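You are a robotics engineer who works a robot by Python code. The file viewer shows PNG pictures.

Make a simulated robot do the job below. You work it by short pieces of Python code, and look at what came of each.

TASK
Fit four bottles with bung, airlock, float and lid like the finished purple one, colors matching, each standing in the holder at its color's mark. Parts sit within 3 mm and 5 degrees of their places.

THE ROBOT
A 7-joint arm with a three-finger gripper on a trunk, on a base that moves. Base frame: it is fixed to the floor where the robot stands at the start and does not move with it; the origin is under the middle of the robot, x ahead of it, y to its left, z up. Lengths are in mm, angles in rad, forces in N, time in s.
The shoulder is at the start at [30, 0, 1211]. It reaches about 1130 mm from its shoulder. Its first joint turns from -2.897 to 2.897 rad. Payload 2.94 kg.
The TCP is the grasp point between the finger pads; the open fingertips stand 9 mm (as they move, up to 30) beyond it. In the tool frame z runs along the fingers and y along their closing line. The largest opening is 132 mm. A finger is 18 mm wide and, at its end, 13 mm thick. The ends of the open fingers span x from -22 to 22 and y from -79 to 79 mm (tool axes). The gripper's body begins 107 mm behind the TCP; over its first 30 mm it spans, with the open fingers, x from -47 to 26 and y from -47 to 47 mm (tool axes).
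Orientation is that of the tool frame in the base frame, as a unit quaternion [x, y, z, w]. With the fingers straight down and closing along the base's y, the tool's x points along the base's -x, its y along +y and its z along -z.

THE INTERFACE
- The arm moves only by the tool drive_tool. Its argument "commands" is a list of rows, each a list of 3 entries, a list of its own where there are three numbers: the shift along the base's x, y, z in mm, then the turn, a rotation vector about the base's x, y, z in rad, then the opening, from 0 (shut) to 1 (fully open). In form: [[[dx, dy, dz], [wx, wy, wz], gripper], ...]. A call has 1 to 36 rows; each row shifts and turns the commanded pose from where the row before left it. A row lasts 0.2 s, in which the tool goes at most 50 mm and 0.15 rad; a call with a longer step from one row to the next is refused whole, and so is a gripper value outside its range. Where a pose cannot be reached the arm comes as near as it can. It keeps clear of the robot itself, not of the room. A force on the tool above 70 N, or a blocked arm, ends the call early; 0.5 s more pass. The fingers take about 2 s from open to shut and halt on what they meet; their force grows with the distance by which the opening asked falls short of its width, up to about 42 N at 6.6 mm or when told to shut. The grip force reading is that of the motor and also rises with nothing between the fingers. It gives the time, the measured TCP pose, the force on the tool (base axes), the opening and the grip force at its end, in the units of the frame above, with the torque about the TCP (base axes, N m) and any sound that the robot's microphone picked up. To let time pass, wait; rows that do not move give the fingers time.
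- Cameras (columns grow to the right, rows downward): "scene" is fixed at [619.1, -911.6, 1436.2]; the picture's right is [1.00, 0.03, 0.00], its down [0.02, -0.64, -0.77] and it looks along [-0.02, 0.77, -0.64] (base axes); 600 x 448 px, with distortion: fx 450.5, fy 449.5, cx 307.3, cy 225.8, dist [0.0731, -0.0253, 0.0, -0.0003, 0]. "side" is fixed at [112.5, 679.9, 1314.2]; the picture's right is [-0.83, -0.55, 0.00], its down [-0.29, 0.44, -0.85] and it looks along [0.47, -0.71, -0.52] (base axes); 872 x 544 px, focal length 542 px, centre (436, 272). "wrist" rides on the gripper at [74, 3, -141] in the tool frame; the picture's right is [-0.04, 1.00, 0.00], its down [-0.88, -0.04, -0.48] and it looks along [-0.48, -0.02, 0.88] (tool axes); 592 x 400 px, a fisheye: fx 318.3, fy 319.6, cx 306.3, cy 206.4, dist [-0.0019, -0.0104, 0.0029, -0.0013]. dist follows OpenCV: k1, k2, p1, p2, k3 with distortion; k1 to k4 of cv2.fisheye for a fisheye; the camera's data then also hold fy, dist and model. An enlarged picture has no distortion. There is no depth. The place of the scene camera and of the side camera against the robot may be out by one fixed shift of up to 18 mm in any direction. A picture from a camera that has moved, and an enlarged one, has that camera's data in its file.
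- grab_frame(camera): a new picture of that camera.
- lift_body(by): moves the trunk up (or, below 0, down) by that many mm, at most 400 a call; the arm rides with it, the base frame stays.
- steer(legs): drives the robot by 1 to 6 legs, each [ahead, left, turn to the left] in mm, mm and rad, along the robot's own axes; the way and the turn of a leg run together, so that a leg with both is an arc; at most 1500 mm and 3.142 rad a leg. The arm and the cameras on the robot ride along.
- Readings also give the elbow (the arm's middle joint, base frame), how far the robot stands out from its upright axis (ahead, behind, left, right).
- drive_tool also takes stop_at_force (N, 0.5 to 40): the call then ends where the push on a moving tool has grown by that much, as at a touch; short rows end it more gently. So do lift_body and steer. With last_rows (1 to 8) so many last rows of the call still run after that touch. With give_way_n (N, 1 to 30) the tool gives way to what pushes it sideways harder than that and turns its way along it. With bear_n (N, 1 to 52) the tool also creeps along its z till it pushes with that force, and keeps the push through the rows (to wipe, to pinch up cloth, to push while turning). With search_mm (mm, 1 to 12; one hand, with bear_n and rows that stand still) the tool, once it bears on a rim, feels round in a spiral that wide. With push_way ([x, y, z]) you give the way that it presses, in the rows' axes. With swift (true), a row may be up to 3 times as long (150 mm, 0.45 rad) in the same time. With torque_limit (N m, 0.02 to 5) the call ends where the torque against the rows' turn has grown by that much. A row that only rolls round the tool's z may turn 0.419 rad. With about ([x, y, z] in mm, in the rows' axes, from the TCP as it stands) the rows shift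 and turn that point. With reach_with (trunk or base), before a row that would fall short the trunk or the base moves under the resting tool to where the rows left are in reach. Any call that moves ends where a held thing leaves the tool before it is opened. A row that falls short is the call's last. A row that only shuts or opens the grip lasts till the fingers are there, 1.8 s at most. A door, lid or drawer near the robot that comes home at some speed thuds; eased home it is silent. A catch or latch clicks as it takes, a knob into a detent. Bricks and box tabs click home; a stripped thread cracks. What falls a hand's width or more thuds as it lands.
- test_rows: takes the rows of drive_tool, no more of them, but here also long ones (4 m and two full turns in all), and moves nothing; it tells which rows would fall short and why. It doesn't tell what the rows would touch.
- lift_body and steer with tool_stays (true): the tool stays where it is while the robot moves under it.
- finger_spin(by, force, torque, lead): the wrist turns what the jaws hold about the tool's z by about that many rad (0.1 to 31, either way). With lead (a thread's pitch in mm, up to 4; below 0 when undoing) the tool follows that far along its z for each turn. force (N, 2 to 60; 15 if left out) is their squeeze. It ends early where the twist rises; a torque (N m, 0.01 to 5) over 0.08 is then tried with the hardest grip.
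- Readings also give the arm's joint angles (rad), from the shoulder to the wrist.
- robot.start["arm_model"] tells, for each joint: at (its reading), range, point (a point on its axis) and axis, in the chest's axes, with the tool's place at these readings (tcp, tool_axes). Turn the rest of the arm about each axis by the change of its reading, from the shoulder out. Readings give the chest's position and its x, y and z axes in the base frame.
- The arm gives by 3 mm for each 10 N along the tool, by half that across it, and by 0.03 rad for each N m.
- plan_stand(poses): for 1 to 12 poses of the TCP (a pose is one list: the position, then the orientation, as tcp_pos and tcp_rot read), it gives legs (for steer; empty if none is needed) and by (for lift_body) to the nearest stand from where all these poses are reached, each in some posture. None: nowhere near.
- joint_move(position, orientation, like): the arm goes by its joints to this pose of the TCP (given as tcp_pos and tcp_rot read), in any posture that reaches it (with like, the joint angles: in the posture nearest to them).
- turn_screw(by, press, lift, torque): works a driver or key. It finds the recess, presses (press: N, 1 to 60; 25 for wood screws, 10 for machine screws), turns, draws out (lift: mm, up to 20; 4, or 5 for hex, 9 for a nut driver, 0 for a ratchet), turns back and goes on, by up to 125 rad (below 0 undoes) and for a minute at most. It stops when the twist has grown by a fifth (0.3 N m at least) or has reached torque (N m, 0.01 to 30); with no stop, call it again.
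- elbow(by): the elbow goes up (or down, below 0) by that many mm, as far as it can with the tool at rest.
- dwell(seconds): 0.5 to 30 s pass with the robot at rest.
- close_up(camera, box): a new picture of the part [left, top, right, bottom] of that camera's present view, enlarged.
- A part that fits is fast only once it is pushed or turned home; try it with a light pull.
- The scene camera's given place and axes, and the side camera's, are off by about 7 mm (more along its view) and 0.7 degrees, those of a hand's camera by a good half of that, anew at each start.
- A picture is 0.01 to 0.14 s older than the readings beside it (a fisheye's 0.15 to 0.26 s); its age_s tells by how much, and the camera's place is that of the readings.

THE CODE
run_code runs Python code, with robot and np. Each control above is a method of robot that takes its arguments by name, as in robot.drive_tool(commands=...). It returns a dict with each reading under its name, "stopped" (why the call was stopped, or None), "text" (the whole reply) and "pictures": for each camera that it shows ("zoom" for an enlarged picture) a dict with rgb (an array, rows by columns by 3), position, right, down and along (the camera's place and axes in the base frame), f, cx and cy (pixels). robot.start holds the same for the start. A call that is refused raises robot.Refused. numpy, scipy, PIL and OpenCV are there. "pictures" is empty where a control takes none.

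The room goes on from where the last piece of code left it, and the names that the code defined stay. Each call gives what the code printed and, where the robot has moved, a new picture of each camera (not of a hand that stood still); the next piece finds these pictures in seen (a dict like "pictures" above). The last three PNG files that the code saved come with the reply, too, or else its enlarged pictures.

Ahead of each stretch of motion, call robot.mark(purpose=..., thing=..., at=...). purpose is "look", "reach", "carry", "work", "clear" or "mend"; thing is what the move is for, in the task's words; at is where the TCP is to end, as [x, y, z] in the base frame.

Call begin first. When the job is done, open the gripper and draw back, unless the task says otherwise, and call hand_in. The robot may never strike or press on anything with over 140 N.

Request:
begin()

```text
The code runs in /workdir/runs/start0.
t: 0.0
tcp_pos: [303.1, -395.1, 1068.5]
tcp_rot: [-0.002, 1.0, 0.001, -0.001]
ft_force: [-0.3, 0.0, -0.3]
wrist_torque: [0.03, 0.01, 0.01]
opening: 131.9
gripper_force: 0.0
joint angles: [0.967, 0.054, 0.469, 1.847, 0.0, 0.77, -0.967]
elbow: [121.1, -131.5, 1608.0]
trunk travel left (down, up): [-275.0, 265.0]
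robot x, y, heading: [0.1, 1.1, 0.006]
stands out: [368.0, 270.0, 270.0, 484.0]
chest position: [3.3, -2.8, 1210.2]
chest axes: [[1.0, 0.0, -0.0024], [0.0, 1.0, 0.0018], [0.0024, -0.0018, 1.0]]
at 0 s; pictures: scene, wrist, side
```

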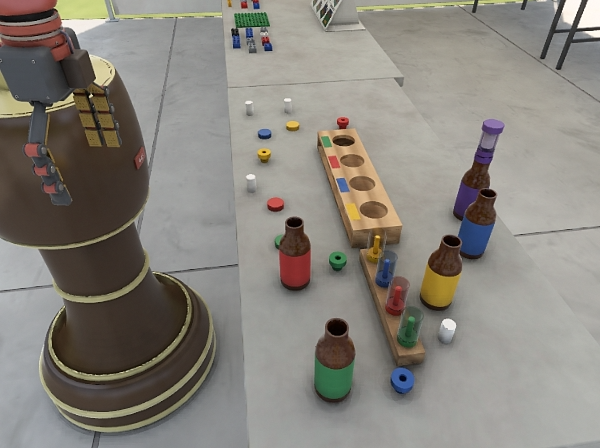

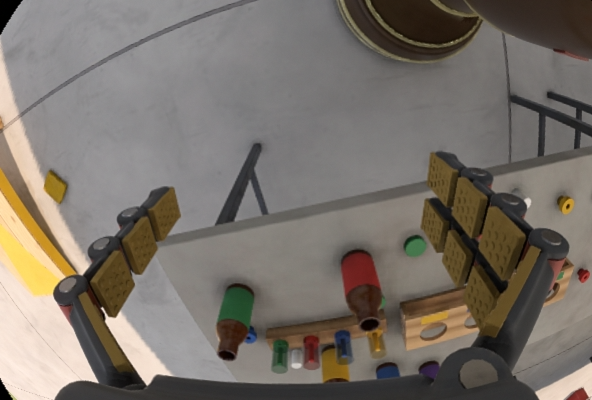

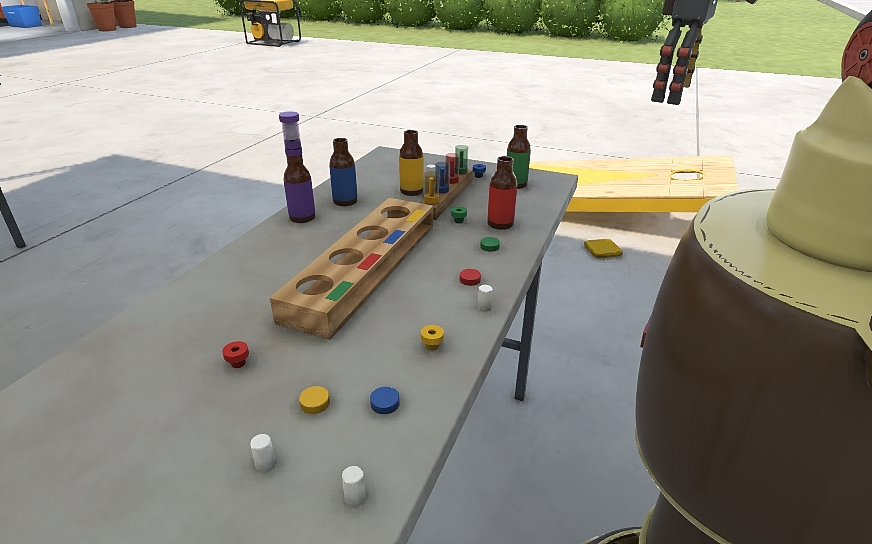

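```python
import numpy as np, cv2
from PIL import Image
s=robot.start
print({k:v for k,v in s.items() if k not in('pictures','text')})
for k,p in s['pictures'].items():
    print(k,{a:b for a,b in p.items() if a!='rgb'})
r=robot.close_up(camera='scene',box=[440,105,540,265])
print(r['text']); print({a:b for a,b in r['pictures']['zoom'].items() if a!='rgb'}, r['pictures']['zoom']['rgb'].shape)
r=robot.close_up(camera='side',box=[250,100,370,230])
r=robot.close_up(camera='scene',box=[340,220,470,400])
```

```text
{'stopped': None, 't': 0.0, 'tcp_pos': [303.1, -395.1, 1068.5], 'tcp_rot': [-0.002, 1.0, 0.001, -0.001], 'ft_force': [-0.3, 0.0, -0.3], 'wrist_torque': [0.03, 0.01, 0.01], 'opening': 131.9, 'gripper_force': 0.0, 'joint angles': [0.967, 0.054, 0.469, 1.847, 0.0, 0.77, -0.967], 'elbow': [121.1, -131.5, 1608.0], 'trunk travel left (down, up)': [-275.0, 265.0], 'robot x, y, heading': [0.1, 1.1, 0.006], 'stands out': [368.0, 270.0, 270.0, 484.0], 'chest position': [3.3, -2.8, 1210.2], 'chest axes': [[1.0, 0.0, -0.0024], [0.0, 1.0, 0.0018], [0.0024, -0.0018, 1.0]], 'arm_model': {'at': [0.96691, 0.05393, 0.47019, 1.84586, 0.00087, 0.77021, -0.96761], 'range': [[-2.86234, 2.86234], [-1.46608, 2.05949], [-0.45379, 1.65806], [0.03491, 2.56563], [-2.86234, 2.86234], [-2.00713, 2.00713], [-3.00197, 3.00197]], 'point': [[27.5, 1.8, -176.9], [27.1, 2.1, 1.1], [33.4, -7.4, 224.4], [117.0, -128.8, 397.6], [186.4, -229.3, 332.3], [298.0, -390.8, 131.6], [298.2, -390.9, 61.6]], 'axis': [[0.0024, -0.0018, -1.0], [0.8231, 0.5678, 0.001], [0.8231, 0.5678, 0.001], [0.8231, 0.5678, 0.001], [0.3976, -0.5752, -0.7148], [0.8235, 0.5673, 0.0016], [0.0037, -0.0026, -1.0]], 'slides': [False, False, False, False, False, False, False], 'tcp': [299.0, -391.5, -136.4], 'tool_axes': [[-1.0, 0.0,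 -0.0037], [0.0, 1.0, -0.0026], [0.0037, -0.0026, -1.0]]}}
scene {'position': array([ 619.1, -911.6, 1436.2]), 'right': array([0.9996, 0.03  , 0.    ]), 'down': array([ 0.0192, -0.6396, -0.7685]), 'along': array([-0.023 ,  0.7681, -0.6399]), 'f': 450.5, 'cx': 307.3, 'cy': 225.8, 'fy': 449.5, 'dist': array([ 0.0731, -0.0253,  0.    , -0.0003,  0.    ]), 'model': 'radial', 'age_s': 0.055}
wrist {'position': array([ 230.2, -391. , 1210.7]), 'right': array([4.410e-02, 9.991e-01, 3.000e-04]), 'down': array([ 0.8787, -0.039 ,  0.4758]), 'along': array([ 0.4753, -0.0207, -0.8796]), 'f': 318.3, 'cx': 306.3, 'cy': 206.4, 'fy': 319.6, 'dist': array([-0.0019, -0.0104,  0.0029, -0.0013]), 'model': 'fisheye', 'age_s': 0.209}
side {'position': array([ 112.5,  679.9, 1314.2]), 'right': array([-0.835 , -0.5503,  0.    ]), 'down': array([-0.2876,  0.4364, -0.8525]), 'along': array([ 0.4691, -0.7118, -0.5227]), 'f': 542.4, 'cx': 436.0, 'cy': 272.0, 'age_s': 0.073}
2.81 times; it has an f, cx and cy of its own
{'position': array([ 619.1, -911.6, 1436.2]), 'right': array([0.9996, 0.03  , 0.    ]), 'down': array([ 0.0192, -0.6396, -0.7685]), 'along': array([-0.023 ,  0.7681, -0.6399]), 'f': 1267.6, 'cx': -206.8, 'cy': 337.0, 'age_s': 0.055} (447, 600, 3)
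at 0 s; pictures: 002_zoom.png, 003_zoom.png, 004_zoom.png
```

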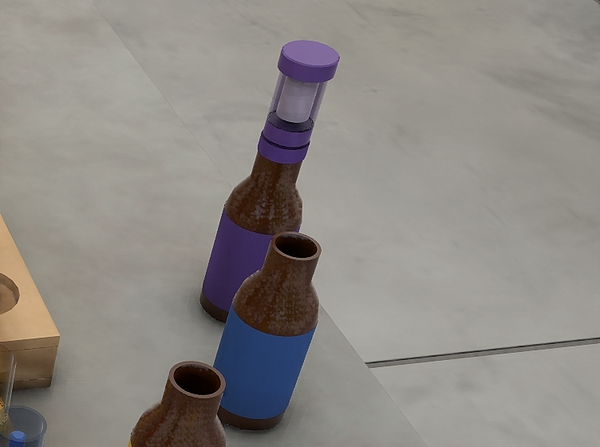

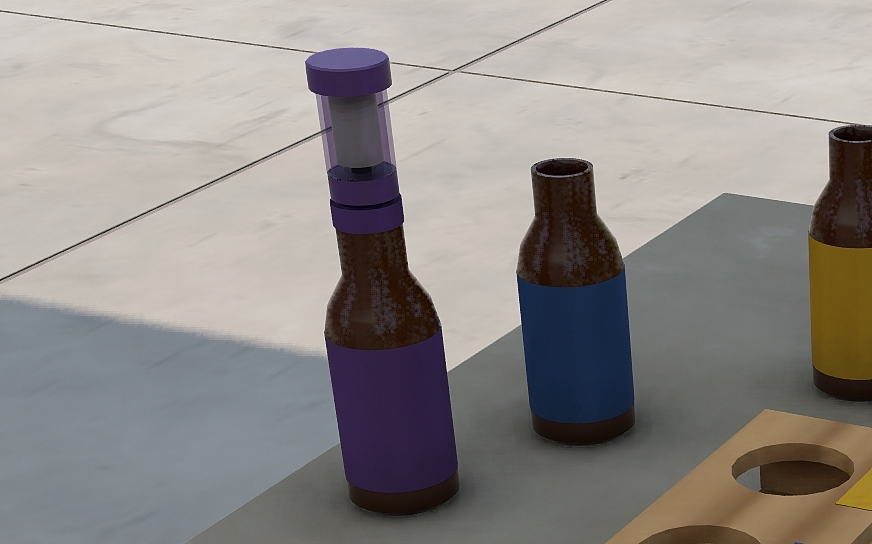

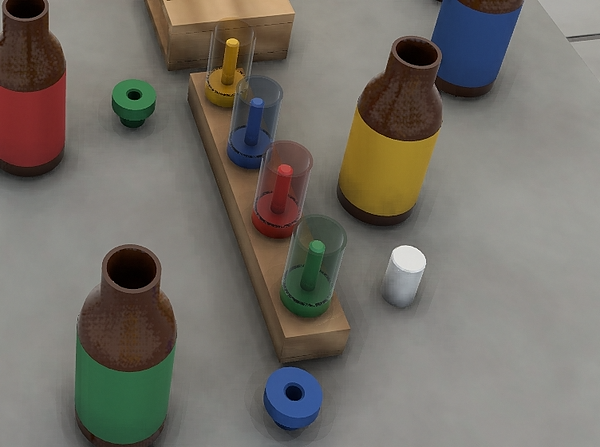

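```python
Z={}
def zoom(name,cam,box):
    r=robot.close_up(camera=cam,box=box); Z[name]=r['pictures']['zoom']; print(name,r['text'],Z[name]['rgb'].shape); return Z[name]
zoom('sd_rack','side',[400,130,520,230]);
zoom('sd_near','side',[210,320,450,520]);
zoom('sd_hold','side',[260,190,450,345]);
```

```text
sd_rack 5.44 times; it has an f, cx and cy of its own (544, 872, 3)
sd_near 2.72 times; it has an f, cx and cy of its own (544, 872, 3)
sd_hold 3.51 times; it has an f, cx and cy of its own (544, 872, 3)
at 0 s; pictures: 005_zoom.png, 006_zoom.png, 007_zoom.png
```

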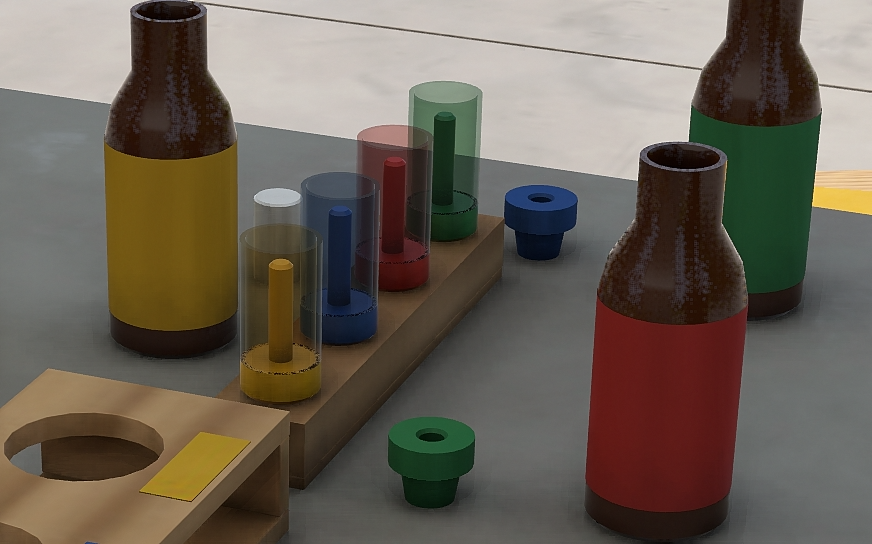

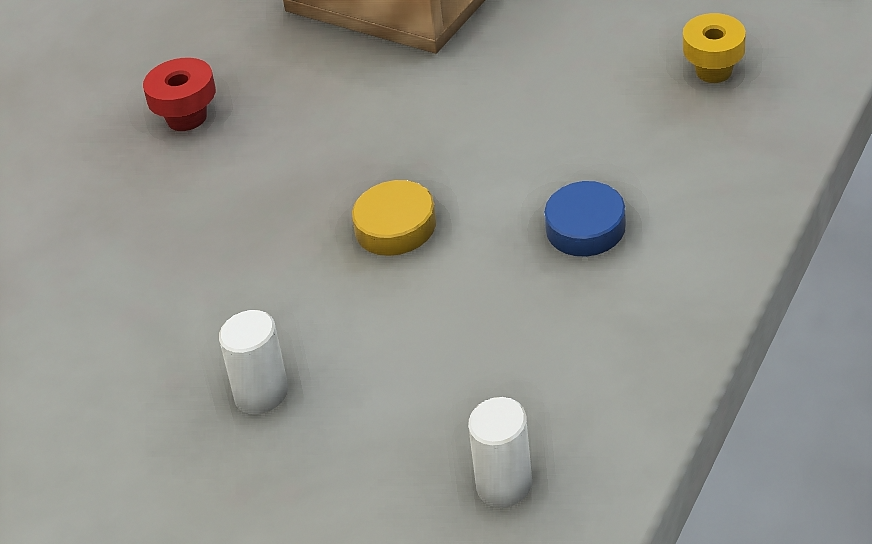

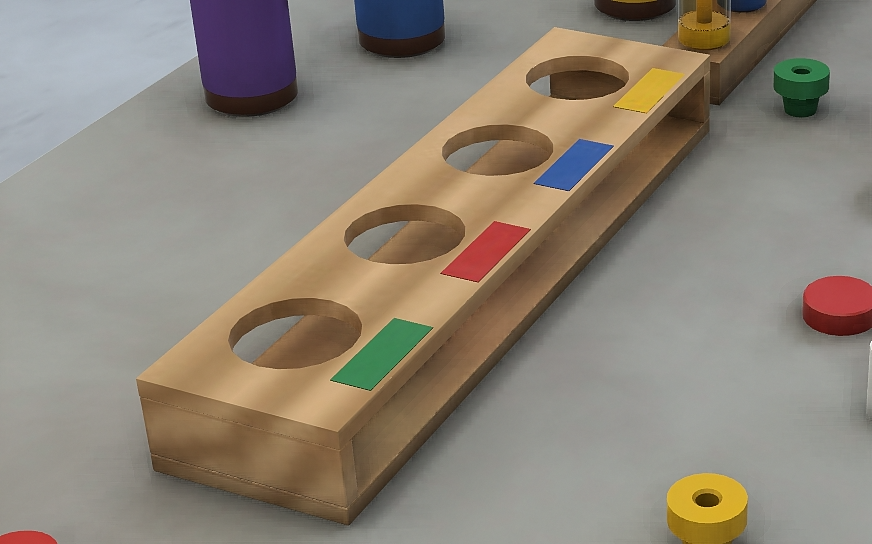

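```python
zoom('sc_far','scene',[230,85,365,195]);
zoom('sc_hold','scene',[295,120,425,255]);
zoom('sc_mid','scene',[235,170,365,295]);
```

```text
sc_far 4.08 times; it has an f, cx and cy of its own (447, 600, 3)
sc_hold 3.31 times; it has an f, cx and cy of its own (447, 600, 3)
sc_mid 3.57 times; it has an f, cx and cy of its own (447, 600, 3)
at 0 s; pictures: 008_zoom.png, 009_zoom.png, 010_zoom.png
```

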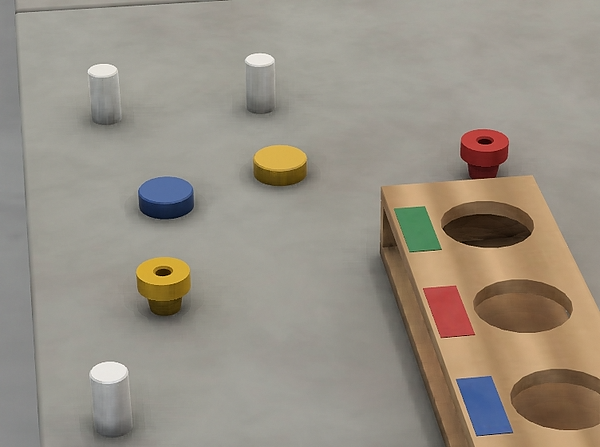

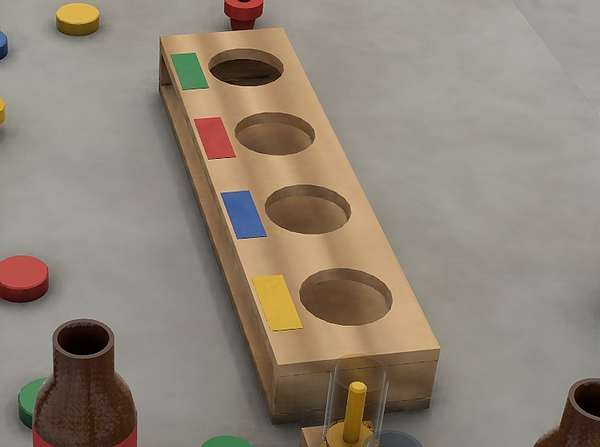

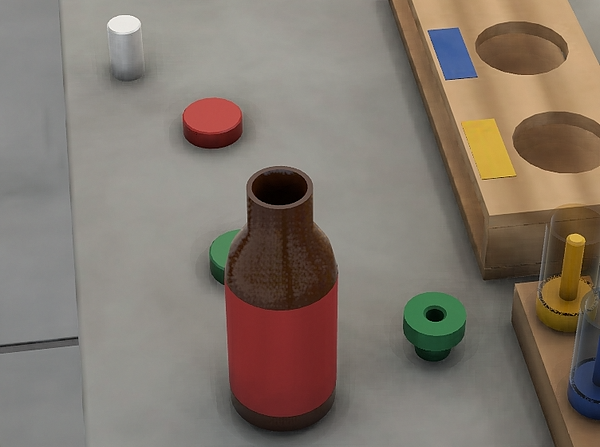

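```python
from scipy.spatial.transform import Rotation as Rot
from scipy.optimize import least_squares
P0=robot.start['pictures']
def Rm(p):
    M=np.array([p['right'],p['down'],p['along']],float)
    U,S,Vt=np.linalg.svd(M); return U@Vt
def norm_pts(p,uv):
    uv=np.atleast_2d(np.array(uv,float))
    fy=p.get('fy',p['f'])
    K=np.array([[p['f'],0,p['cx']],[0,fy,p['cy']],[0,0,1]])
    m=p.get('model')
    if m=='fisheye':
        xy=np.c_[(uv[:,0]-p['cx'])/p['f'],(uv[:,1]-p['cy'])/fy]
        td=np.linalg.norm(xy,axis=1); th=td.copy(); k=p['dist']
        for i in range(20):
            th=td/(1+k[0]*th**2+k[1]*th**4+k[2]*th**6+k[3]*th**8)
        d=np.c_[xy/np.maximum(td,1e-9)[:,None]*np.sin(th)[:,None],np.cos(th)]
        return d
    elif m=='radial':
        xy=cv2.undistortPoints(uv.reshape(-1,1,2),K,np.array(p['dist'])).reshape(-1,2)
    else:
        xy=np.c_[(uv[:,0]-p['cx'])/p['f'],(uv[:,1]-p['cy'])/fy]
    d=np.c_[xy,np.ones(len(xy))]
    return d/np.linalg.norm(d,axis=1)[:,None]
def ray(p,uv):
    return np.array(p['position'],float),(norm_pts(p,uv)@Rm(p))[0]
def proj_c(p,c):
    c=np.atleast_2d(c); fy=p.get('fy',p['f']); m=p.get('model')
    if m=='fisheye':
        r=np.hypot(c[:,0],c[:,1]); th=np.arctan2(r,c[:,2]); k=p['dist']
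        td=th*(1+k[0]*th**2+k[1]*th**4+k[2]*th**6+k[3]*th**8)
        x=c[:,0]/np.maximum(r,1e-9)*td; y=c[:,1]/np.maximum(r,1e-9)*td
    else:
        x=c[:,0]/c[:,2]; y=c[:,1]/c[:,2]
        if m=='radial':
            k1,k2,p1,p2,k3=p['dist']; r2=x*x+y*y; g=1+k1*r2+k2*r2**2+k3*r2**3
            x,y=x*g+2*p1*x*y+p2*(r2+2*x*x), y*g+p1*(r2+2*y*y)+2*p2*x*y
    return np.c_[p['f']*x+p['cx'],fy*y+p['cy']]
def proj(p,X):
    return proj_c(p,(np.atleast_2d(X)-p['position'])@Rm(p).T)
def tri(*obs):
    A=np.zeros((3,3));b=np.zeros(3);rs=[]
    for p,uv in obs:
        o,d=ray(p,uv); M=np.eye(3)-np.outer(d,d); A+=M;b+=M@o; rs.append((o,M))
    X=np.linalg.solve(A,b)
    return X,[np.linalg.norm(M@(X-o)) for o,M in rs]
def onz(p,uv,z):
    o,d=ray(p,uv); return o+d*(z-o[2])/d[2]
np.set_printoptions(precision=1,suppress=True,linewidth=160)
sc,sd,wr=P0['scene'],P0['side'],P0['wrist']
rough={'bot_red':((294,222),(505,159)),'bot_green':((337,327),(520,127)),'bot_yellow':((451,241),(410,132)),'bot_blue':((487,194),(340,140)),
'purple':((493,124),(289,115)),'bung_red':((343,120),(235,348)),'bung_yellow':((264,152),(432,331)),'bung_green':((338,257),(459,210)),'bung_blue':((402,377),(480,166)),
'lid_yellow':((293,124),(314,396)),'lid_blue':((264,131),(384,396)),'lid_red':((275,202),(470,274)),
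'fl1':((249,103),(352,473)),'fl2':((288,100),(260,441)),'fl3':((251,177),(485,289)),'fl4':((448,323),(431,166)),
'h_green':((343,141),(314,284)),'h_red':((352,161),(346,256)),'h_blue':((362,184),(372,232)),'h_yellow':((373,209),(394,212)),
'al_yellow':((378,235),(431,178)),'al_green':((412,317),(461,151))}
RX={}
for k,(a,b) in rough.items():
    X,e=tri((sc,a),(sd,b)); RX[k]=X; print(k,X,np.round(e,1), proj(wr,X)[0])
```

```text
bot_red [ 579.7 -291.4  929.6] [3.2 3.2] [388.7 328.5]
bot_green [ 653.  -516.4  927.3] [4.9 4.9] [238.5 360.6]
bot_yellow [ 847.6 -331.   928.7] [4.1 4.1] [350.  410.6]
bot_blue [ 942.7 -194.3  929.6] [3.5 3.5] [406.7 420.8]
purple [ 963.4  -73.6 1011.8] [0.8 0.8] [460.  443.7]
bung_red [688.  332.1 814.4] [0.7 0.7] [596.  279.1]
bung_yellow [472.3 142.9 813.7] [1.1 1.1] [583.3 208. ]
bung_green [ 663.6 -252.4  808.6] [2.8 2.8] [391.1 306. ]
bung_blue [ 757.6 -515.1  807.6] [4.4 4.4] [257.1 341.7]
lid_yellow [537.7 329.9 800. ] [1.3 1.3] [614.7 226.1]
lid_blue [456.8 280.9 802.3] [0.5 0.5] [616.2 196.6]
lid_red [519.3 -54.5 795.5] [2.9 2.9] [500.7 230.7]
fl1 [397.9 410.5 828.1] [0.3 0.3] [653.7 177.9]
fl2 [516.3 434.8 827.8] [2. 2.] [642.7 221.4]
fl3 [455.3   9.7 821.8] [1.8 1.8] [543.9 204.8]
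fl4 [ 846.3 -417.2  819.2] [4.6 4.6] [306.7 369. ]
h_green [684.  170.  836.2] [1.9 1.9] [562.2 294.4]
h_red [703.6  70.6 835. ] [1.6 1.6] [528.5 307.9]
h_blue [723.6 -28.  833.9] [2.7 2.7] [489.8 321.5]
h_yellow [ 742.1 -123.1  833.6] [3.3 3.3] [448.2 334.1]
al_yellow [ 737.1 -250.8  867.5] [1.9 1.9] [392.5 354. ]
al_green [ 775.1 -444.4  864.9] [4. 4.] [291.2 369.4]
at 0 s; pictures: none, as the robot has not moved
```

```python
zoom('sc_hand','scene',[0,30,150,220]);
zoom('sd_hand','side',[620,0,760,115]);
zoom('wr_all','wrist',[190,190,592,400]);
print({a:b for a,b in Z['wr_all'].items() if a!='rgb'})
```

```text
sc_hand 2.39 times; it has an f, cx and cy of its own (447, 600, 3)
sd_hand 4.73 times; it has an f, cx and cy of its own (544, 872, 3)
wr_all 0.90 times; it has an f, cx and cy of its own (592, 592, 3)
{'position': array([ 230.2, -391. , 1210.7]), 'right': array([0., 1., 0.]), 'down': array([ 0.9, -0. ,  0.5]), 'along': array([ 0.5, -0. , -0.9]), 'f': 286.0, 'cx': 126.7, 'cy': 149.2, 'age_s': 0.209}
at 0 s; pictures: 011_zoom.png, 012_zoom.png, 013_zoom.png
```

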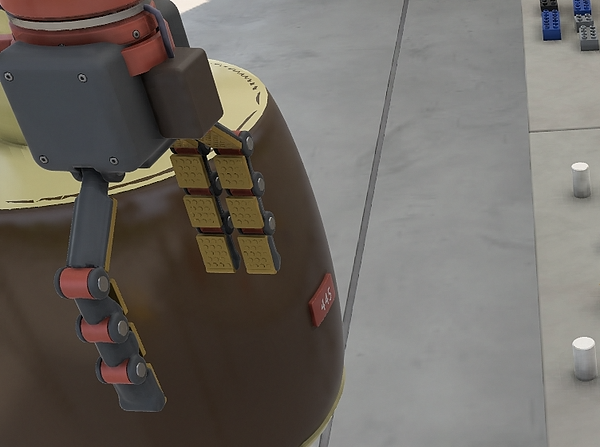

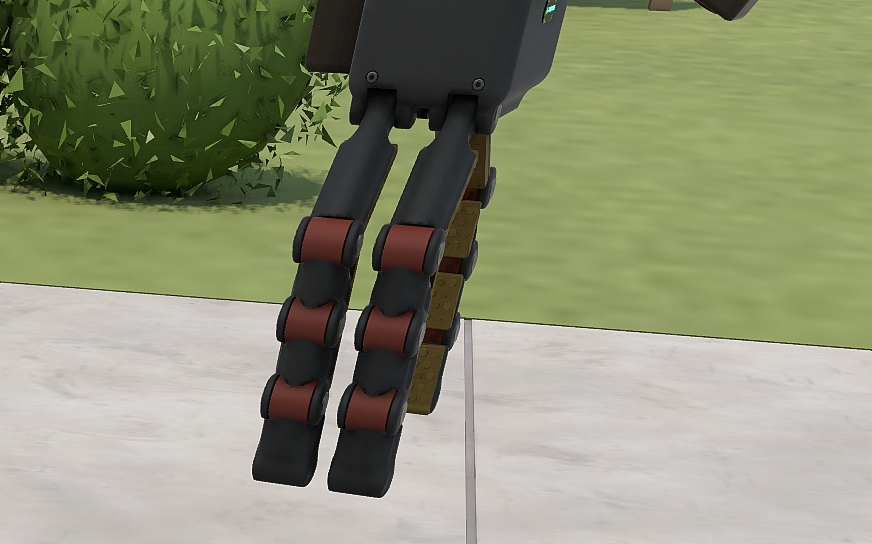

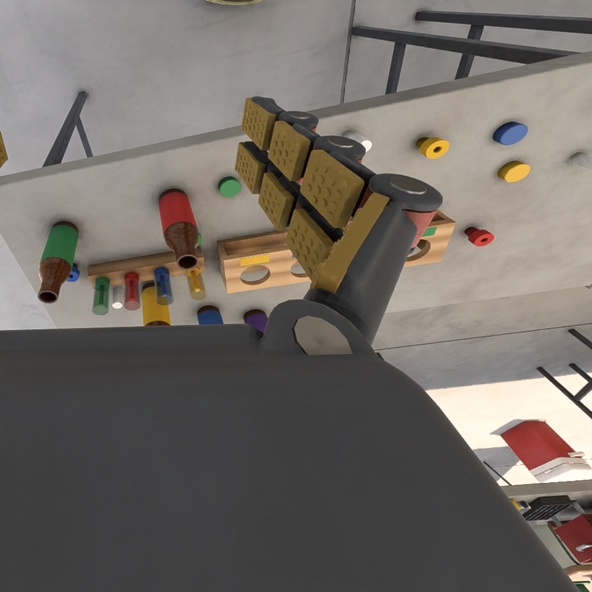

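```python
def zoom_at(cam,X,half=None,mag=6):
    p=P0[cam] if cam!='wrist' else None
    uv=proj(p,X)[0]
    H,W=p['rgb'].shape[:2]
    w,h=W/mag/2,H/mag/2
    box=[uv[0]-w,uv[1]-h,uv[0]+w,uv[1]+h]
    dx=max(0,-box[0])-max(0,box[2]-W); dy=max(0,-box[1])-max(0,box[3]-H)
    box=[float(round(box[0]+dx)),float(round(box[1]+dy)),float(round(box[2]+dx)),float(round(box[3]+dy))]
    return robot.close_up(camera=cam,box=box)['pictures']['zoom']
RX['lid_green']=onz(sd,(490,241),795)
RX['al_blue']=RX['al_yellow']*2/3+RX['al_green']/3
RX['al_red']=RX['al_yellow']/3+RX['al_green']*2/3
ZZ={}
for k,X in RX.items():
    Xc=X.copy(); mag=6
    if k.startswith('bot'): Xc[2]-=72; mag=4.8
    if k=='purple': Xc[2]-=115; mag=4.2
    if k.startswith('al'): Xc[2]-=30
    for cam in('scene','side'):
        ZZ[k,cam]=zoom_at(cam,Xc,mag=mag)
def save(name,im): Image.fromarray(np.ascontiguousarray(im)).save(name)
def crop(p,X,w=150,h=None,s=2):
    h=h or w
    uv=proj(p,X)[0]
    M=np.array([[s,0,s*(w-uv[0])],[0,s,s*(h-uv[1])]],float)
    return cv2.warpAffine(p['rgb'],M,(int(2*w*s),int(2*h*s)),flags=cv2.INTER_CUBIC)
save('a.png',np.hstack([crop(ZZ['bung_yellow','side'],RX['bung_yellow']-[0,0,10],120),crop(ZZ['lid_blue','side'],RX['lid_blue'],120),crop(ZZ['fl1','side'],RX['fl1']-[0,0,20],120)]))
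zp=zoom_at('side',RX['purple']-[0,0,45]); zq=zoom_at('scene',RX['purple']-[0,0,45]); ZZ['ptop','side']=zp; ZZ['ptop','scene']=zq
save('b.png',np.hstack([crop(zp,RX['purple']-[0,0,45],120,170,2.5),crop(zq,RX['purple']-[0,0,45],120,170,2.5)]))
save('c.png',np.hstack([crop(ZZ['al_yellow','side'],RX['al_yellow']-[0,0,30],120,150,2.5),crop(ZZ['al_green','scene'],RX['al_green']-[0,0,30],120,150,2.5)]))
```

```text
at 0 s; pictures: a.png, b.png, c.png
```

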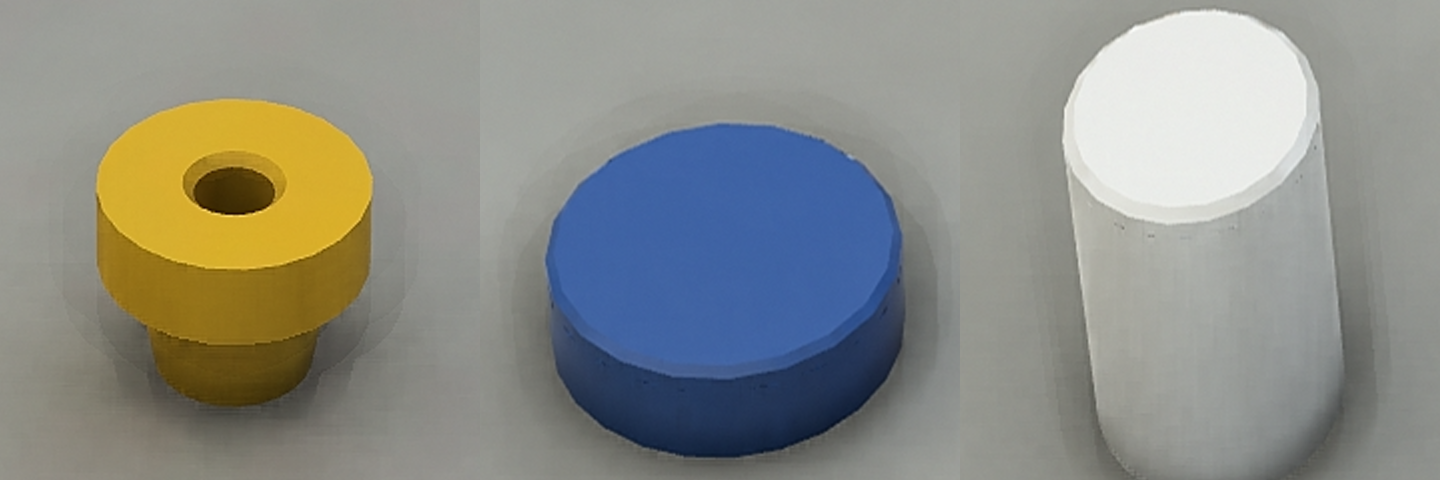

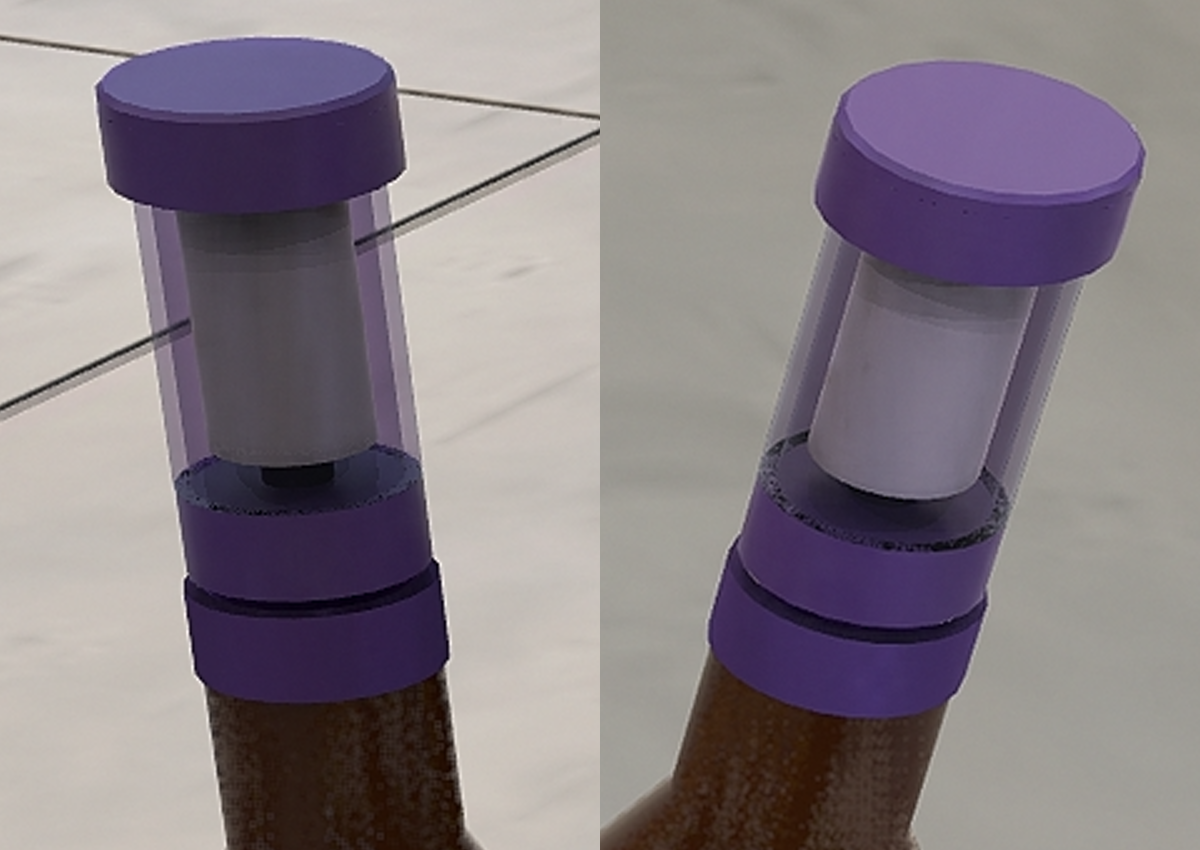

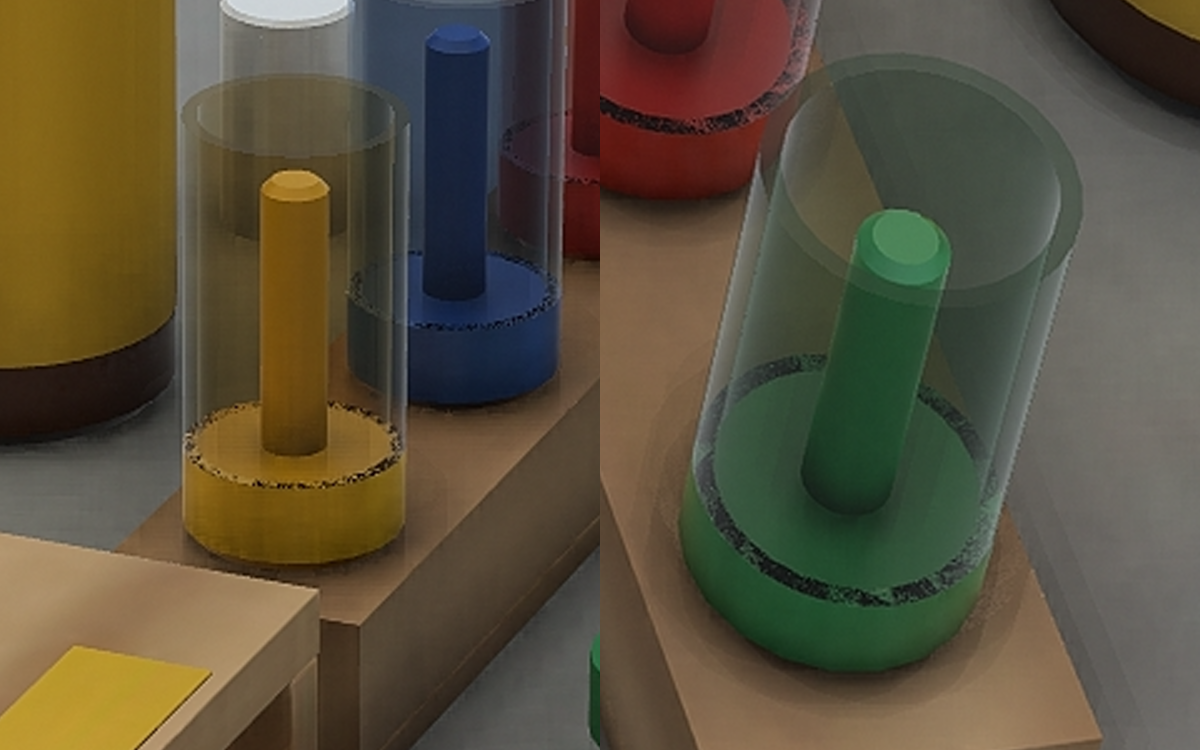

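```python
from scipy.ndimage import map_coordinates, gaussian_filter
COL=['green','red','blue','yellow']
V={}   # all parameters by name
for c in('scene','side','wrist'):
    for a in('wx','wy','wz','tx','ty','tz'): V[c+'.'+a]=0.
for a in 'xyz': V['shift.'+a]=0.
def cam_fix(p,cam,V):
    R=p['_R'] if '_R' in p else p.setdefault('_R',Rm(p))
    w=np.array([V[cam+'.wx'],V[cam+'.wy'],V[cam+'.wz']])*1e-3
    t=np.array([V[cam+'.tx'],V[cam+'.ty'],V[cam+'.tz']])
    c=np.array(p['position'],float)+R.T@t
    R2=cv2.Rodrigues(w)[0]@R
    if cam!='wrist': c=c+np.array([V['shift.x'],V['shift.y'],V['shift.z']])
    elif '_id' in p and (p['_id']+'.tx') in V:
        i=p['_id']; c=c+np.array([V[i+'.tx'],V[i+'.ty'],V[i+'.tz']])
        R2=cv2.Rodrigues(np.array([V[i+'.wx'],V[i+'.wy'],V[i+'.wz']])*1e-3)[0]@R2
    return c,R2
def cproj(p,cam,X,V_=None):
    c,R=cam_fix(p,cam,V_ or V); return proj_c(p,(np.atleast_2d(X)-c)@R.T)
def cray(p,cam,uv):
    c,R=cam_fix(p,cam,V); return c,(norm_pts(p,uv)@R)[0]
def conz(p,cam,uv,z):
    o,d=cray(p,cam,uv); return o+d*(z-o[2])/d[2]
def ctri(*obs):
    A=np.zeros((3,3));b=np.zeros(3);rs=[]
    for p,cam,uv in obs:
        o,d=cray(p,cam,uv); M=np.eye(3)-np.outer(d,d); A+=M;b+=M@o; rs.append((o,M))
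    X=np.linalg.solve(A,b)
    return X,[round(np.linalg.norm(M@(X-o)),2) for o,M in rs]
def solve(names,fun,**kw):
    x0=np.array([V[n] for n in names])
    def f(x):
        W=dict(V); W.update(zip(names,x)); return fun(W)
    r=least_squares(f,x0,x_scale=1.0,diff_step=None,**kw)
    V.update(zip(names,r.x)); 
    try: sd_=np.sqrt(np.diag(np.linalg.inv(r.jac.T@r.jac)))
    except Exception: sd_=np.zeros(len(names))
    return r,dict(zip(names,sd_))
def cam_prior(W):
    o=[]
    for c,s in(('scene',1),('side',1),('wrist',.55)):
        o+=[W[c+'.wx']/(8*s),W[c+'.wy']/(8*s),W[c+'.wz']/(8*s),W[c+'.tx']/(4*s),W[c+'.ty']/(4*s),W[c+'.tz']/(7*s)]
    o+=[W['shift.'+a]/9 for a in 'xyz']
    return np.array(o)
V.update(zt=785.,H_bot=145.,H_bung=27.,H_lid=13.,H_fl=40.,H_h=50.,H_al=82.,H_purple=226.)
def kind(k): return 'fl' if k.startswith('fl') else k.split('_')[0]
for k,X in RX.items(): V[k+'.x'],V[k+'.y']=X[:2]
wobs={'bot_red':(370,324),'bot_green':(227,355),'bung_yellow':(567,205),'bung_red':(585,276),'h_yellow':(433,331),'lid_green':(415,246)}
def f0(W):
    o=[]
    for k,(a,b) in rough.items():
        X=[W[k+'.x'],W[k+'.y'],W['zt']+W['H_'+kind(k)]]
        o+=list((cproj(sc,'scene',X,W)[0]-a)/.7)+list((cproj(sd,'side',X,W)[0]-b)/.7)
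    k='lid_green'; o+=list((cproj(sd,'side',[W[k+'.x'],W[k+'.y'],W['zt']+W['H_lid']],W)[0]-(490,241))/.7)
    for k,a in wobs.items():
        X=[W[k+'.x'],W[k+'.y'],W['zt']+W['H_'+kind(k)]]
        o+=list((cproj(wr,'wrist',X,W)[0]-a)/1.)
    return np.r_[o,cam_prior(W),(W['H_lid']-13)/.1]
names=[n for n in V if not n.startswith(('al_red','al_blue'))]
r,S=solve(names,f0)
print(r.cost,{n:round(V[n],1) for n in names})
```

```text
12.638560523684292 {'scene.wx': np.float64(13.1), 'scene.wy': np.float64(-1.7), 'scene.wz': np.float64(5.4), 'scene.tx': np.float64(1.5), 'scene.ty': np.float64(0.8), 'scene.tz': np.float64(-2.4), 'side.wx': np.float64(2.9), 'side.wy': np.float64(-6.7), 'side.wz': np.float64(3.7), 'side.tx': np.float64(1.3), 'side.ty': np.float64(0.9), 'side.tz': np.float64(3.3), 'wrist.wx': np.float64(0.5), 'wrist.wy': np.float64(-3.5), 'wrist.wz': np.float64(-3.2), 'wrist.tx': np.float64(0.7), 'wrist.ty': np.float64(-0.0), 'wrist.tz': np.float64(-1.5), 'shift.x': np.float64(3.8), 'shift.y': np.float64(-11.1), 'shift.z': np.float64(-7.3), 'zt': np.float64(765.3), 'H_bot': np.float64(149.7), 'H_bung': np.float64(28.1), 'H_lid': np.float64(13.0), 'H_fl': np.float64(38.8), 'H_h': np.float64(51.9), 'H_al': np.float64(86.8), 'H_purple': np.float64(231.3), 'bot_red.x': np.float64(584.1), 'bot_red.y': np.float64(-314.0), 'bot_green.x': np.float64(656.3), 'bot_green.y': np.float64(-537.7), 'bot_yellow.x': np.float64(851.5), 'bot_yellow.y': np.float64(-352.9), 'bot_blue.x': np.float64(946.9), 'bot_blue.y': np.float64(-216.1), 'purple.x': np.float64(967.8), 'purple.y': np.float64(-94.8), 'bung_red.x': np.float64(694.6), 'bung_red.y': np.float64(310.4), 'bung_yellow.x': np.float64(478.1), 'bung_yellow.y': np.float64(117.8), 'bung_green.x': np.float64(668.1), 'bung_green.y':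 np.float64(-275.7), 'bung_blue.x': np.float64(761.9), 'bung_blue.y': np.float64(-537.1), 'lid_yellow.x': np.float64(543.3), 'lid_yellow.y': np.float64(307.4), 'lid_blue.x': np.float64(463.9), 'lid_blue.y': np.float64(256.0), 'lid_red.x': np.float64(524.3), 'lid_red.y': np.float64(-78.8), 'fl1.x': np.float64(404.3), 'fl1.y': np.float64(388.0), 'fl2.x': np.float64(522.9), 'fl2.y': np.float64(413.1), 'fl3.x': np.float64(460.2), 'fl3.y': np.float64(-15.1), 'fl4.x': np.float64(850.8), 'fl4.y': np.float64(-439.0), 'h_green.x': np.float64(690.9), 'h_green.y': np.float64(147.1), 'h_red.x': np.float64(709.4), 'h_red.y': np.float64(47.4), 'h_blue.x': np.float64(729.0), 'h_blue.y': np.float64(-51.3), 'h_yellow.x': np.float64(747.6), 'h_yellow.y': np.float64(-147.2), 'al_yellow.x': np.float64(741.8), 'al_yellow.y': np.float64(-273.3), 'al_green.x': np.float64(779.1), 'al_green.y': np.float64(-466.7), 'lid_green.x': np.float64(553.6), 'lid_green.y': np.float64(-211.6)}
at 0 s; pictures: none, as the robot has not moved
```

```python
for a in 'xy':
    V['al_blue.'+a]=V['al_yellow.'+a]*2/3+V['al_green.'+a]/3
    V['al_red.'+a]=V['al_yellow.'+a]/3+V['al_green.'+a]*2/3
V.update(R_bung=17.5,T_bung=12.,Rch=6.5,Rplug=10.,R_lid=20.,R_fl=11.5,R_bot=28.,Zl0=12.,Zl1=92.,R_neck=15.5,R_mouth=12.5,R_h=31.,R_al=17.,Z_al=25.,T_al=12.,R_pipe=5.,Z_pipe=76.)
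# feature: (type, r(W), z(W) or (z0,z1), a0,a1 (deg from the camera-facing direction), n)
def feats(kd):
    g=lambda n,d=0:(lambda W:W[n]+d); c=lambda v:(lambda W:v)
    if kd=='bung': return [('arc',g('R_bung'),g('H_bung'),-180,180,36),('arc',g('R_bung'),lambda W:W['H_bung']-W['T_bung'],-70,70,14),
        ('side',g('R_bung'),(lambda W:W['H_bung']-W['T_bung']+2,g('H_bung',-2)),0,0,4),('arc',g('Rch'),g('H_bung'),100,260,8),('arc',g('Rplug'),c(0),-50,50,6)]
    if kd=='lid': return [('arc',g('R_lid',-1),g('H_lid'),140,220,10),('arc',g('R_lid',-1),g('H_lid'),-70,70,10),('arc',g('R_lid'),c(0),-75,75,16),('side',g('R_lid'),(c(2),g('H_lid',-2)),0,0,5)]
    if kd=='fl': return [('arc',g('R_fl',-1),g('H_fl'),140,220,8),('arc',g('R_fl',-1),g('H_fl'),-70,70,8),('side',g('R_fl'),(c(18),g('H_fl',-2)),0,0,8),('arc',g('R_fl'),c(0),-50,50,6)]
    if kd in('bot','purple'):
        f=[('side',g('R_bot'),(g('Zl0',5),g('Zl1',-5)),0,0,12),('arc',g('R_bot'),g('Zl0'),-70,70,14),('arc',g('R_bot'),g('Zl1'),-70,70,14)]
        if kd=='bot': f+=[('arc',g('R_neck'),g('H_bot'),100,260,16),('arc',g('R_mouth'),g('H_bot'),-180,180,20),('side',g('R_neck'),(g('H_bot',-18),g('H_bot',-3)),0,0,5)]
        else: f+=[('arc',g('R_lid',-1),g('H_purple'),140,220,10),('side',g('R_lid'),(g('H_purple',-11),g('H_purple',-2)),0,0,4),('arc',g('R_lid'),lambda W:W['H_purple']-W['H_lid'],-70,70,12)]
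        return f
    if kd=='h': return [('arc',g('R_h'),g('H_h'),-180,180,40)]
    if kd=='al': return [('arc',g('R_al'),g('Z_al'),-70,70,14),('side',g('R_al'),(g('Z_al',2),g('Z_al',10)),0,0,4),('side',g('R_pipe'),(g('Z_al',25),g('Z_pipe',-4)),0,0,8),('arc',g('R_pipe',-1.5),g('Z_pipe'),130,230,5),('arc',g('R_al'),g('H_al'),120,240,10)]
def base_of(k,W): return np.array([W[k+'.x'],W[k+'.y'],W.get(k+'.z',W['zt'])])
def feat_pts(f,B,C,W,tang=False):
    t,r,z,a0,a1,n=f; r=r(W)
    d=C[:2]-B[:2]; az=np.arctan2(d[1],d[0])
    if t=='arc':
        a=az+np.radians(np.linspace(a0,a1,n,endpoint=(a1-a0<360)))
        X=B+np.c_[r*np.cos(a),r*np.sin(a),np.full(n,z(W))]; T=np.c_[-np.sin(a),np.cos(a),0*a]
    else:
        h=np.arccos(min(1,r/np.linalg.norm(d))); a=np.r_[np.full(n,az+h),np.full(n,az-h)]
        zz=np.tile(np.linspace(z[0](W),z[1](W),n),2)
        X=B+np.c_[r*np.cos(a),r*np.sin(a),zz]; T=np.tile([0,0,1.],(2*n,1))
    return (X,T) if tang else X
def obj_pts(k,p,cam,W,tang=False,fs=None):
    C,R=cam_fix(p,cam,W); B=base_of(k,W)
    o=[feat_pts(f,B,C,W,True) for f in (fs or FE[kind(k)])]
    X=np.vstack([a for a,b in o]); uv=proj_c(p,(X-C)@R.T)
    if not tang: return uv
    T=np.vstack([b for a,b in o]); t=proj_c(p,(X+.1*T-C)@R.T)-uv; t/=np.linalg.norm(t,axis=1)[:,None]
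    return uv,t,p['f']/np.linalg.norm(X.mean(0)-C)
FE={k:feats(k) for k in('bung','lid','fl','bot','purple','h','al')}
def edges(p,uv,t,win,thr=2.5):
    if '_g' not in p: p['_g']=gaussian_filter(np.sqrt(p['rgb'].astype(np.float32))*16,(0.8,0.8,0))
    g=p['_g']; n=np.c_[-t[:,1],t[:,0]]
    s=np.arange(-win-1,win+1.01,.25); q=np.array([-1.5,0,1.5])
    Pt=uv[:,None,None,:]+s[None,:,None,None]*n[:,None,None,:]+q[None,None,:,None]*t[:,None,None,:]
    I=np.stack([map_coordinates(g[...,c],[Pt[...,1],Pt[...,0]],order=1,mode='nearest').mean(2) for c in range(3)],-1)
    G=np.linalg.norm(I[:,8:]-I[:,:-8],axis=2)/2; ss=s[4:-4]
    Gw=G*np.exp(-.5*(ss/win)**2)[None]
    i=Gw.argmax(1); m=G[np.arange(len(i)),i]
    off=np.zeros(len(i))
    for j in range(len(i)):
        lo,hi=max(0,i[j]-5),min(len(ss),i[j]+6); w=np.maximum(G[j,lo:hi]-.6*m[j],0); off[j]=(w*ss[lo:hi]).sum()/max(w.sum(),1e-9)
    H,Wd=g.shape[:2]
    ok=(m>thr)&(i>0)&(i<len(ss)-1)&(uv[:,0]>3)&(uv[:,0]<Wd-4)&(uv[:,1]>3)&(uv[:,1]<H-4)
    return uv+off[:,None]*n,n,ok
def measure(k,p,cam,winmm,fs=None):
    uv,t,s=obj_pts(k,p,cam,V,True,fs)
    m,n,ok=edges(p,uv,t,max(2.,winmm*s))
    return dict(k=k,p=p,cam=cam,m=m,n=n,ok=ok,s=s,fs=fs)
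def resid(o,W): 
    return (((obj_pts(o['k'],o['p'],o['cam'],W,False,o['fs'])-o['m'])*o['n']).sum(1)/o['s'])[o['ok']]
def rob(r,c=.25): return np.sign(r)*np.sqrt(np.log1p((r/c)**2))
def draw(o,s=2,w=None,h=None):
    p=o['p']; uv=obj_pts(o['k'],p,o['cam'],V,False,o['fs']); c=(uv.min(0)+uv.max(0))/2
    w=w or 120; h=h or w
    M=np.array([[s,0,s*(w-c[0])],[0,s,s*(h-c[1])]],float)
    im=cv2.warpAffine(p['rgb'],M,(int(2*w*s),int(2*h*s)),flags=cv2.INTER_CUBIC)
    for a,b,ok in zip(uv,o['m'],o['ok']):
        a=M@np.r_[a,1]; b=M@np.r_[b,1]
        if ok: cv2.circle(im,(int(b[0]*16),int(b[1]*16)),24,(0,255,255),-1,cv2.LINE_AA,4)
        cv2.circle(im,(int(a[0]*16),int(a[1]*16)),16,(255,0,255),-1,cv2.LINE_AA,4)
    return im
objs=list(RX)
views=[(k,ZZ[k,c],c) for k in objs for c in('scene','side') if (k,c) not in[('lid_green','scene'),('fl4','side')]]
import time
def f1(W,obs,c):
    o=[rob(resid(b,W),c)*.7 for b in obs]
    ex=[]
    for k,a in wobs.items():
        ex+=list((cproj(wr,'wrist',base_of(k,W)+[0,0,W['H_'+kind(k)]],W)[0]-a)/1.)
    return np.r_[np.concatenate(o),ex,cam_prior(W)]
names=list(V)
t0=time.time()
obs=[measure(k,p,c,2.5) for k,p,c in views]
r,S=solve(names,lambda W:f1(W,obs,.8),max_nfev=8)
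print(time.time()-t0,r.cost,{n:round(float(V[n]),1) for n in names if '.' not in n})
```

```text
20.624762296676636 186.7502830191102 {'zt': 763.5, 'H_bot': 150.9, 'H_bung': 28.0, 'H_lid': 12.5, 'H_fl': 39.4, 'H_h': 52.1, 'H_al': 87.8, 'H_purple': 233.0, 'R_bung': 17.5, 'T_bung': 12.0, 'Rch': 6.2, 'Rplug': 10.3, 'R_lid': 19.9, 'R_fl': 11.6, 'R_bot': 29.4, 'Zl0': 15.0, 'Zl1': 94.6, 'R_neck': 16.3, 'R_mouth': 13.6, 'R_h': 30.5, 'R_al': 16.8, 'Z_al': 28.1, 'T_al': 429841.9, 'R_pipe': 4.9, 'Z_pipe': 77.2}
at 0 s; pictures: none, as the robot has not moved
```

```python
V['T_al']=12.
names=[n for n in V if n!='T_al']
for win,c in((2,.5),(1.2,.25)):
    obs=[measure(k,p,cm,win) for k,p,cm in views]
    r,S=solve(names,lambda W:f1(W,obs,c),max_nfev=8)
print(r.cost,{n:round(float(V[n]),2) for n in names if '.' not in n})
print({n:(round(float(V[n]),1),round(float(S[n]),1)) for n in names if n.split('.')[0] in('scene','side','wrist','shift')})
for o in obs:
    e=resid(o,V); print(o['k'],o['cam'],len(e),round(float(np.median(abs(e))),2),end='; ')
D={(o['k'],o['cam']):o for o in obs}
save('a.png',np.vstack([np.hstack([draw(D[k,c],1.5,110) for k in('bung_red','bung_blue','lid_red','fl3')]) for c in('scene','side')]))
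save('b.png',np.hstack([draw(D[k,c],1.5,110,220) for k in('bot_red','bot_blue') for c in('scene','side')]))
save('c.png',np.vstack([np.hstack([draw(D[k,c],1.3,125,140) for k in('h_green','h_yellow','al_yellow','al_red')]) for c in('scene','side')]))
```

```text
247.9766545154443 {'zt': 763.33, 'H_bot': 151.13, 'H_bung': 28.17, 'H_lid': 13.12, 'H_fl': 40.21, 'H_h': 52.25, 'H_al': 88.11, 'H_purple': 233.38, 'R_bung': 17.51, 'T_bung': 12.0, 'Rch': 3.88, 'Rplug': 10.17, 'R_lid': 19.73, 'R_fl': 11.58, 'R_bot': 29.42, 'Zl0': 15.12, 'Zl1': 94.75, 'R_neck': 16.45, 'R_mouth': 13.73, 'R_h': 30.54, 'R_al': 16.59, 'Z_al': 29.41, 'R_pipe': 4.76, 'Z_pipe': 77.31}
{'scene.wx': (12.1, 0.2), 'scene.wy': (-1.3, 2.0), 'scene.wz': (6.8, 1.7), 'scene.tx': (1.1, 3.5), 'scene.ty': (1.3, 3.4), 'scene.tz': (-1.9, 5.4), 'side.wx': (1.5, 0.2), 'side.wy': (-8.2, 2.3), 'side.wz': (4.7, 1.4), 'side.tx': (0.3, 3.6), 'side.ty': (1.1, 3.4), 'side.tz': (2.9, 5.6), 'wrist.wx': (-0.5, 4.0), 'wrist.wy': (-4.3, 3.4), 'wrist.wz': (-2.2, 2.9), 'wrist.tx': (0.5, 2.1), 'wrist.ty': (0.0, 2.1), 'wrist.tz': (-2.1, 3.6), 'shift.x': (5.2, 4.3), 'shift.y': (-8.3, 4.4), 'shift.z': (-10.2, 4.6)}
bot_red scene 98 0.04; bot_red side 98 0.07; bot_green scene 97 0.05; bot_green side 91 0.12; bot_yellow scene 98 0.06; bot_yellow side 98 0.08; bot_blue scene 97 0.04; bot_blue side 97 0.07; purple scene 77 0.07; purple side 81 0.05; bung_red scene 69 0.05; bung_red side 71 0.04; bung_yellow scene 72 0.07; bung_yellow side 72 0.05; bung_green scene 72 0.03; bung_green side 72 0.03; bung_blue scene 72 0.06; bung_blue side 72 0.06; lid_yellow scene 45 0.07; lid_yellow side 39 0.07; lid_blue scene 46 0.06; lid_blue side 41 0.06; lid_red scene 44 0.03; lid_red side 39 0.03; fl1 scene 38 0.17; fl1 side 37 0.04; fl2 scene 38 0.18; fl2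 side 38 0.04; fl3 scene 35 0.11; fl3 side 37 0.09; fl4 scene 33 0.05; h_green scene 40 0.03; h_green side 40 0.09; h_red scene 40 0.08; h_red side 40 0.05; h_blue scene 40 0.11; h_blue side 40 0.07; h_yellow scene 40 0.1; h_yellow side 40 0.08; al_yellow scene 44 0.33; al_yellow side 43 0.13; al_green scene 45 0.24; al_green side 39 0.11; lid_green side 40 0.04; al_blue scene 45 0.13; al_blue side 41 0.14; al_red scene 45 0.27; al_red side 42 0.12;
at 0 s; pictures: a.png, b.png, c.png
```

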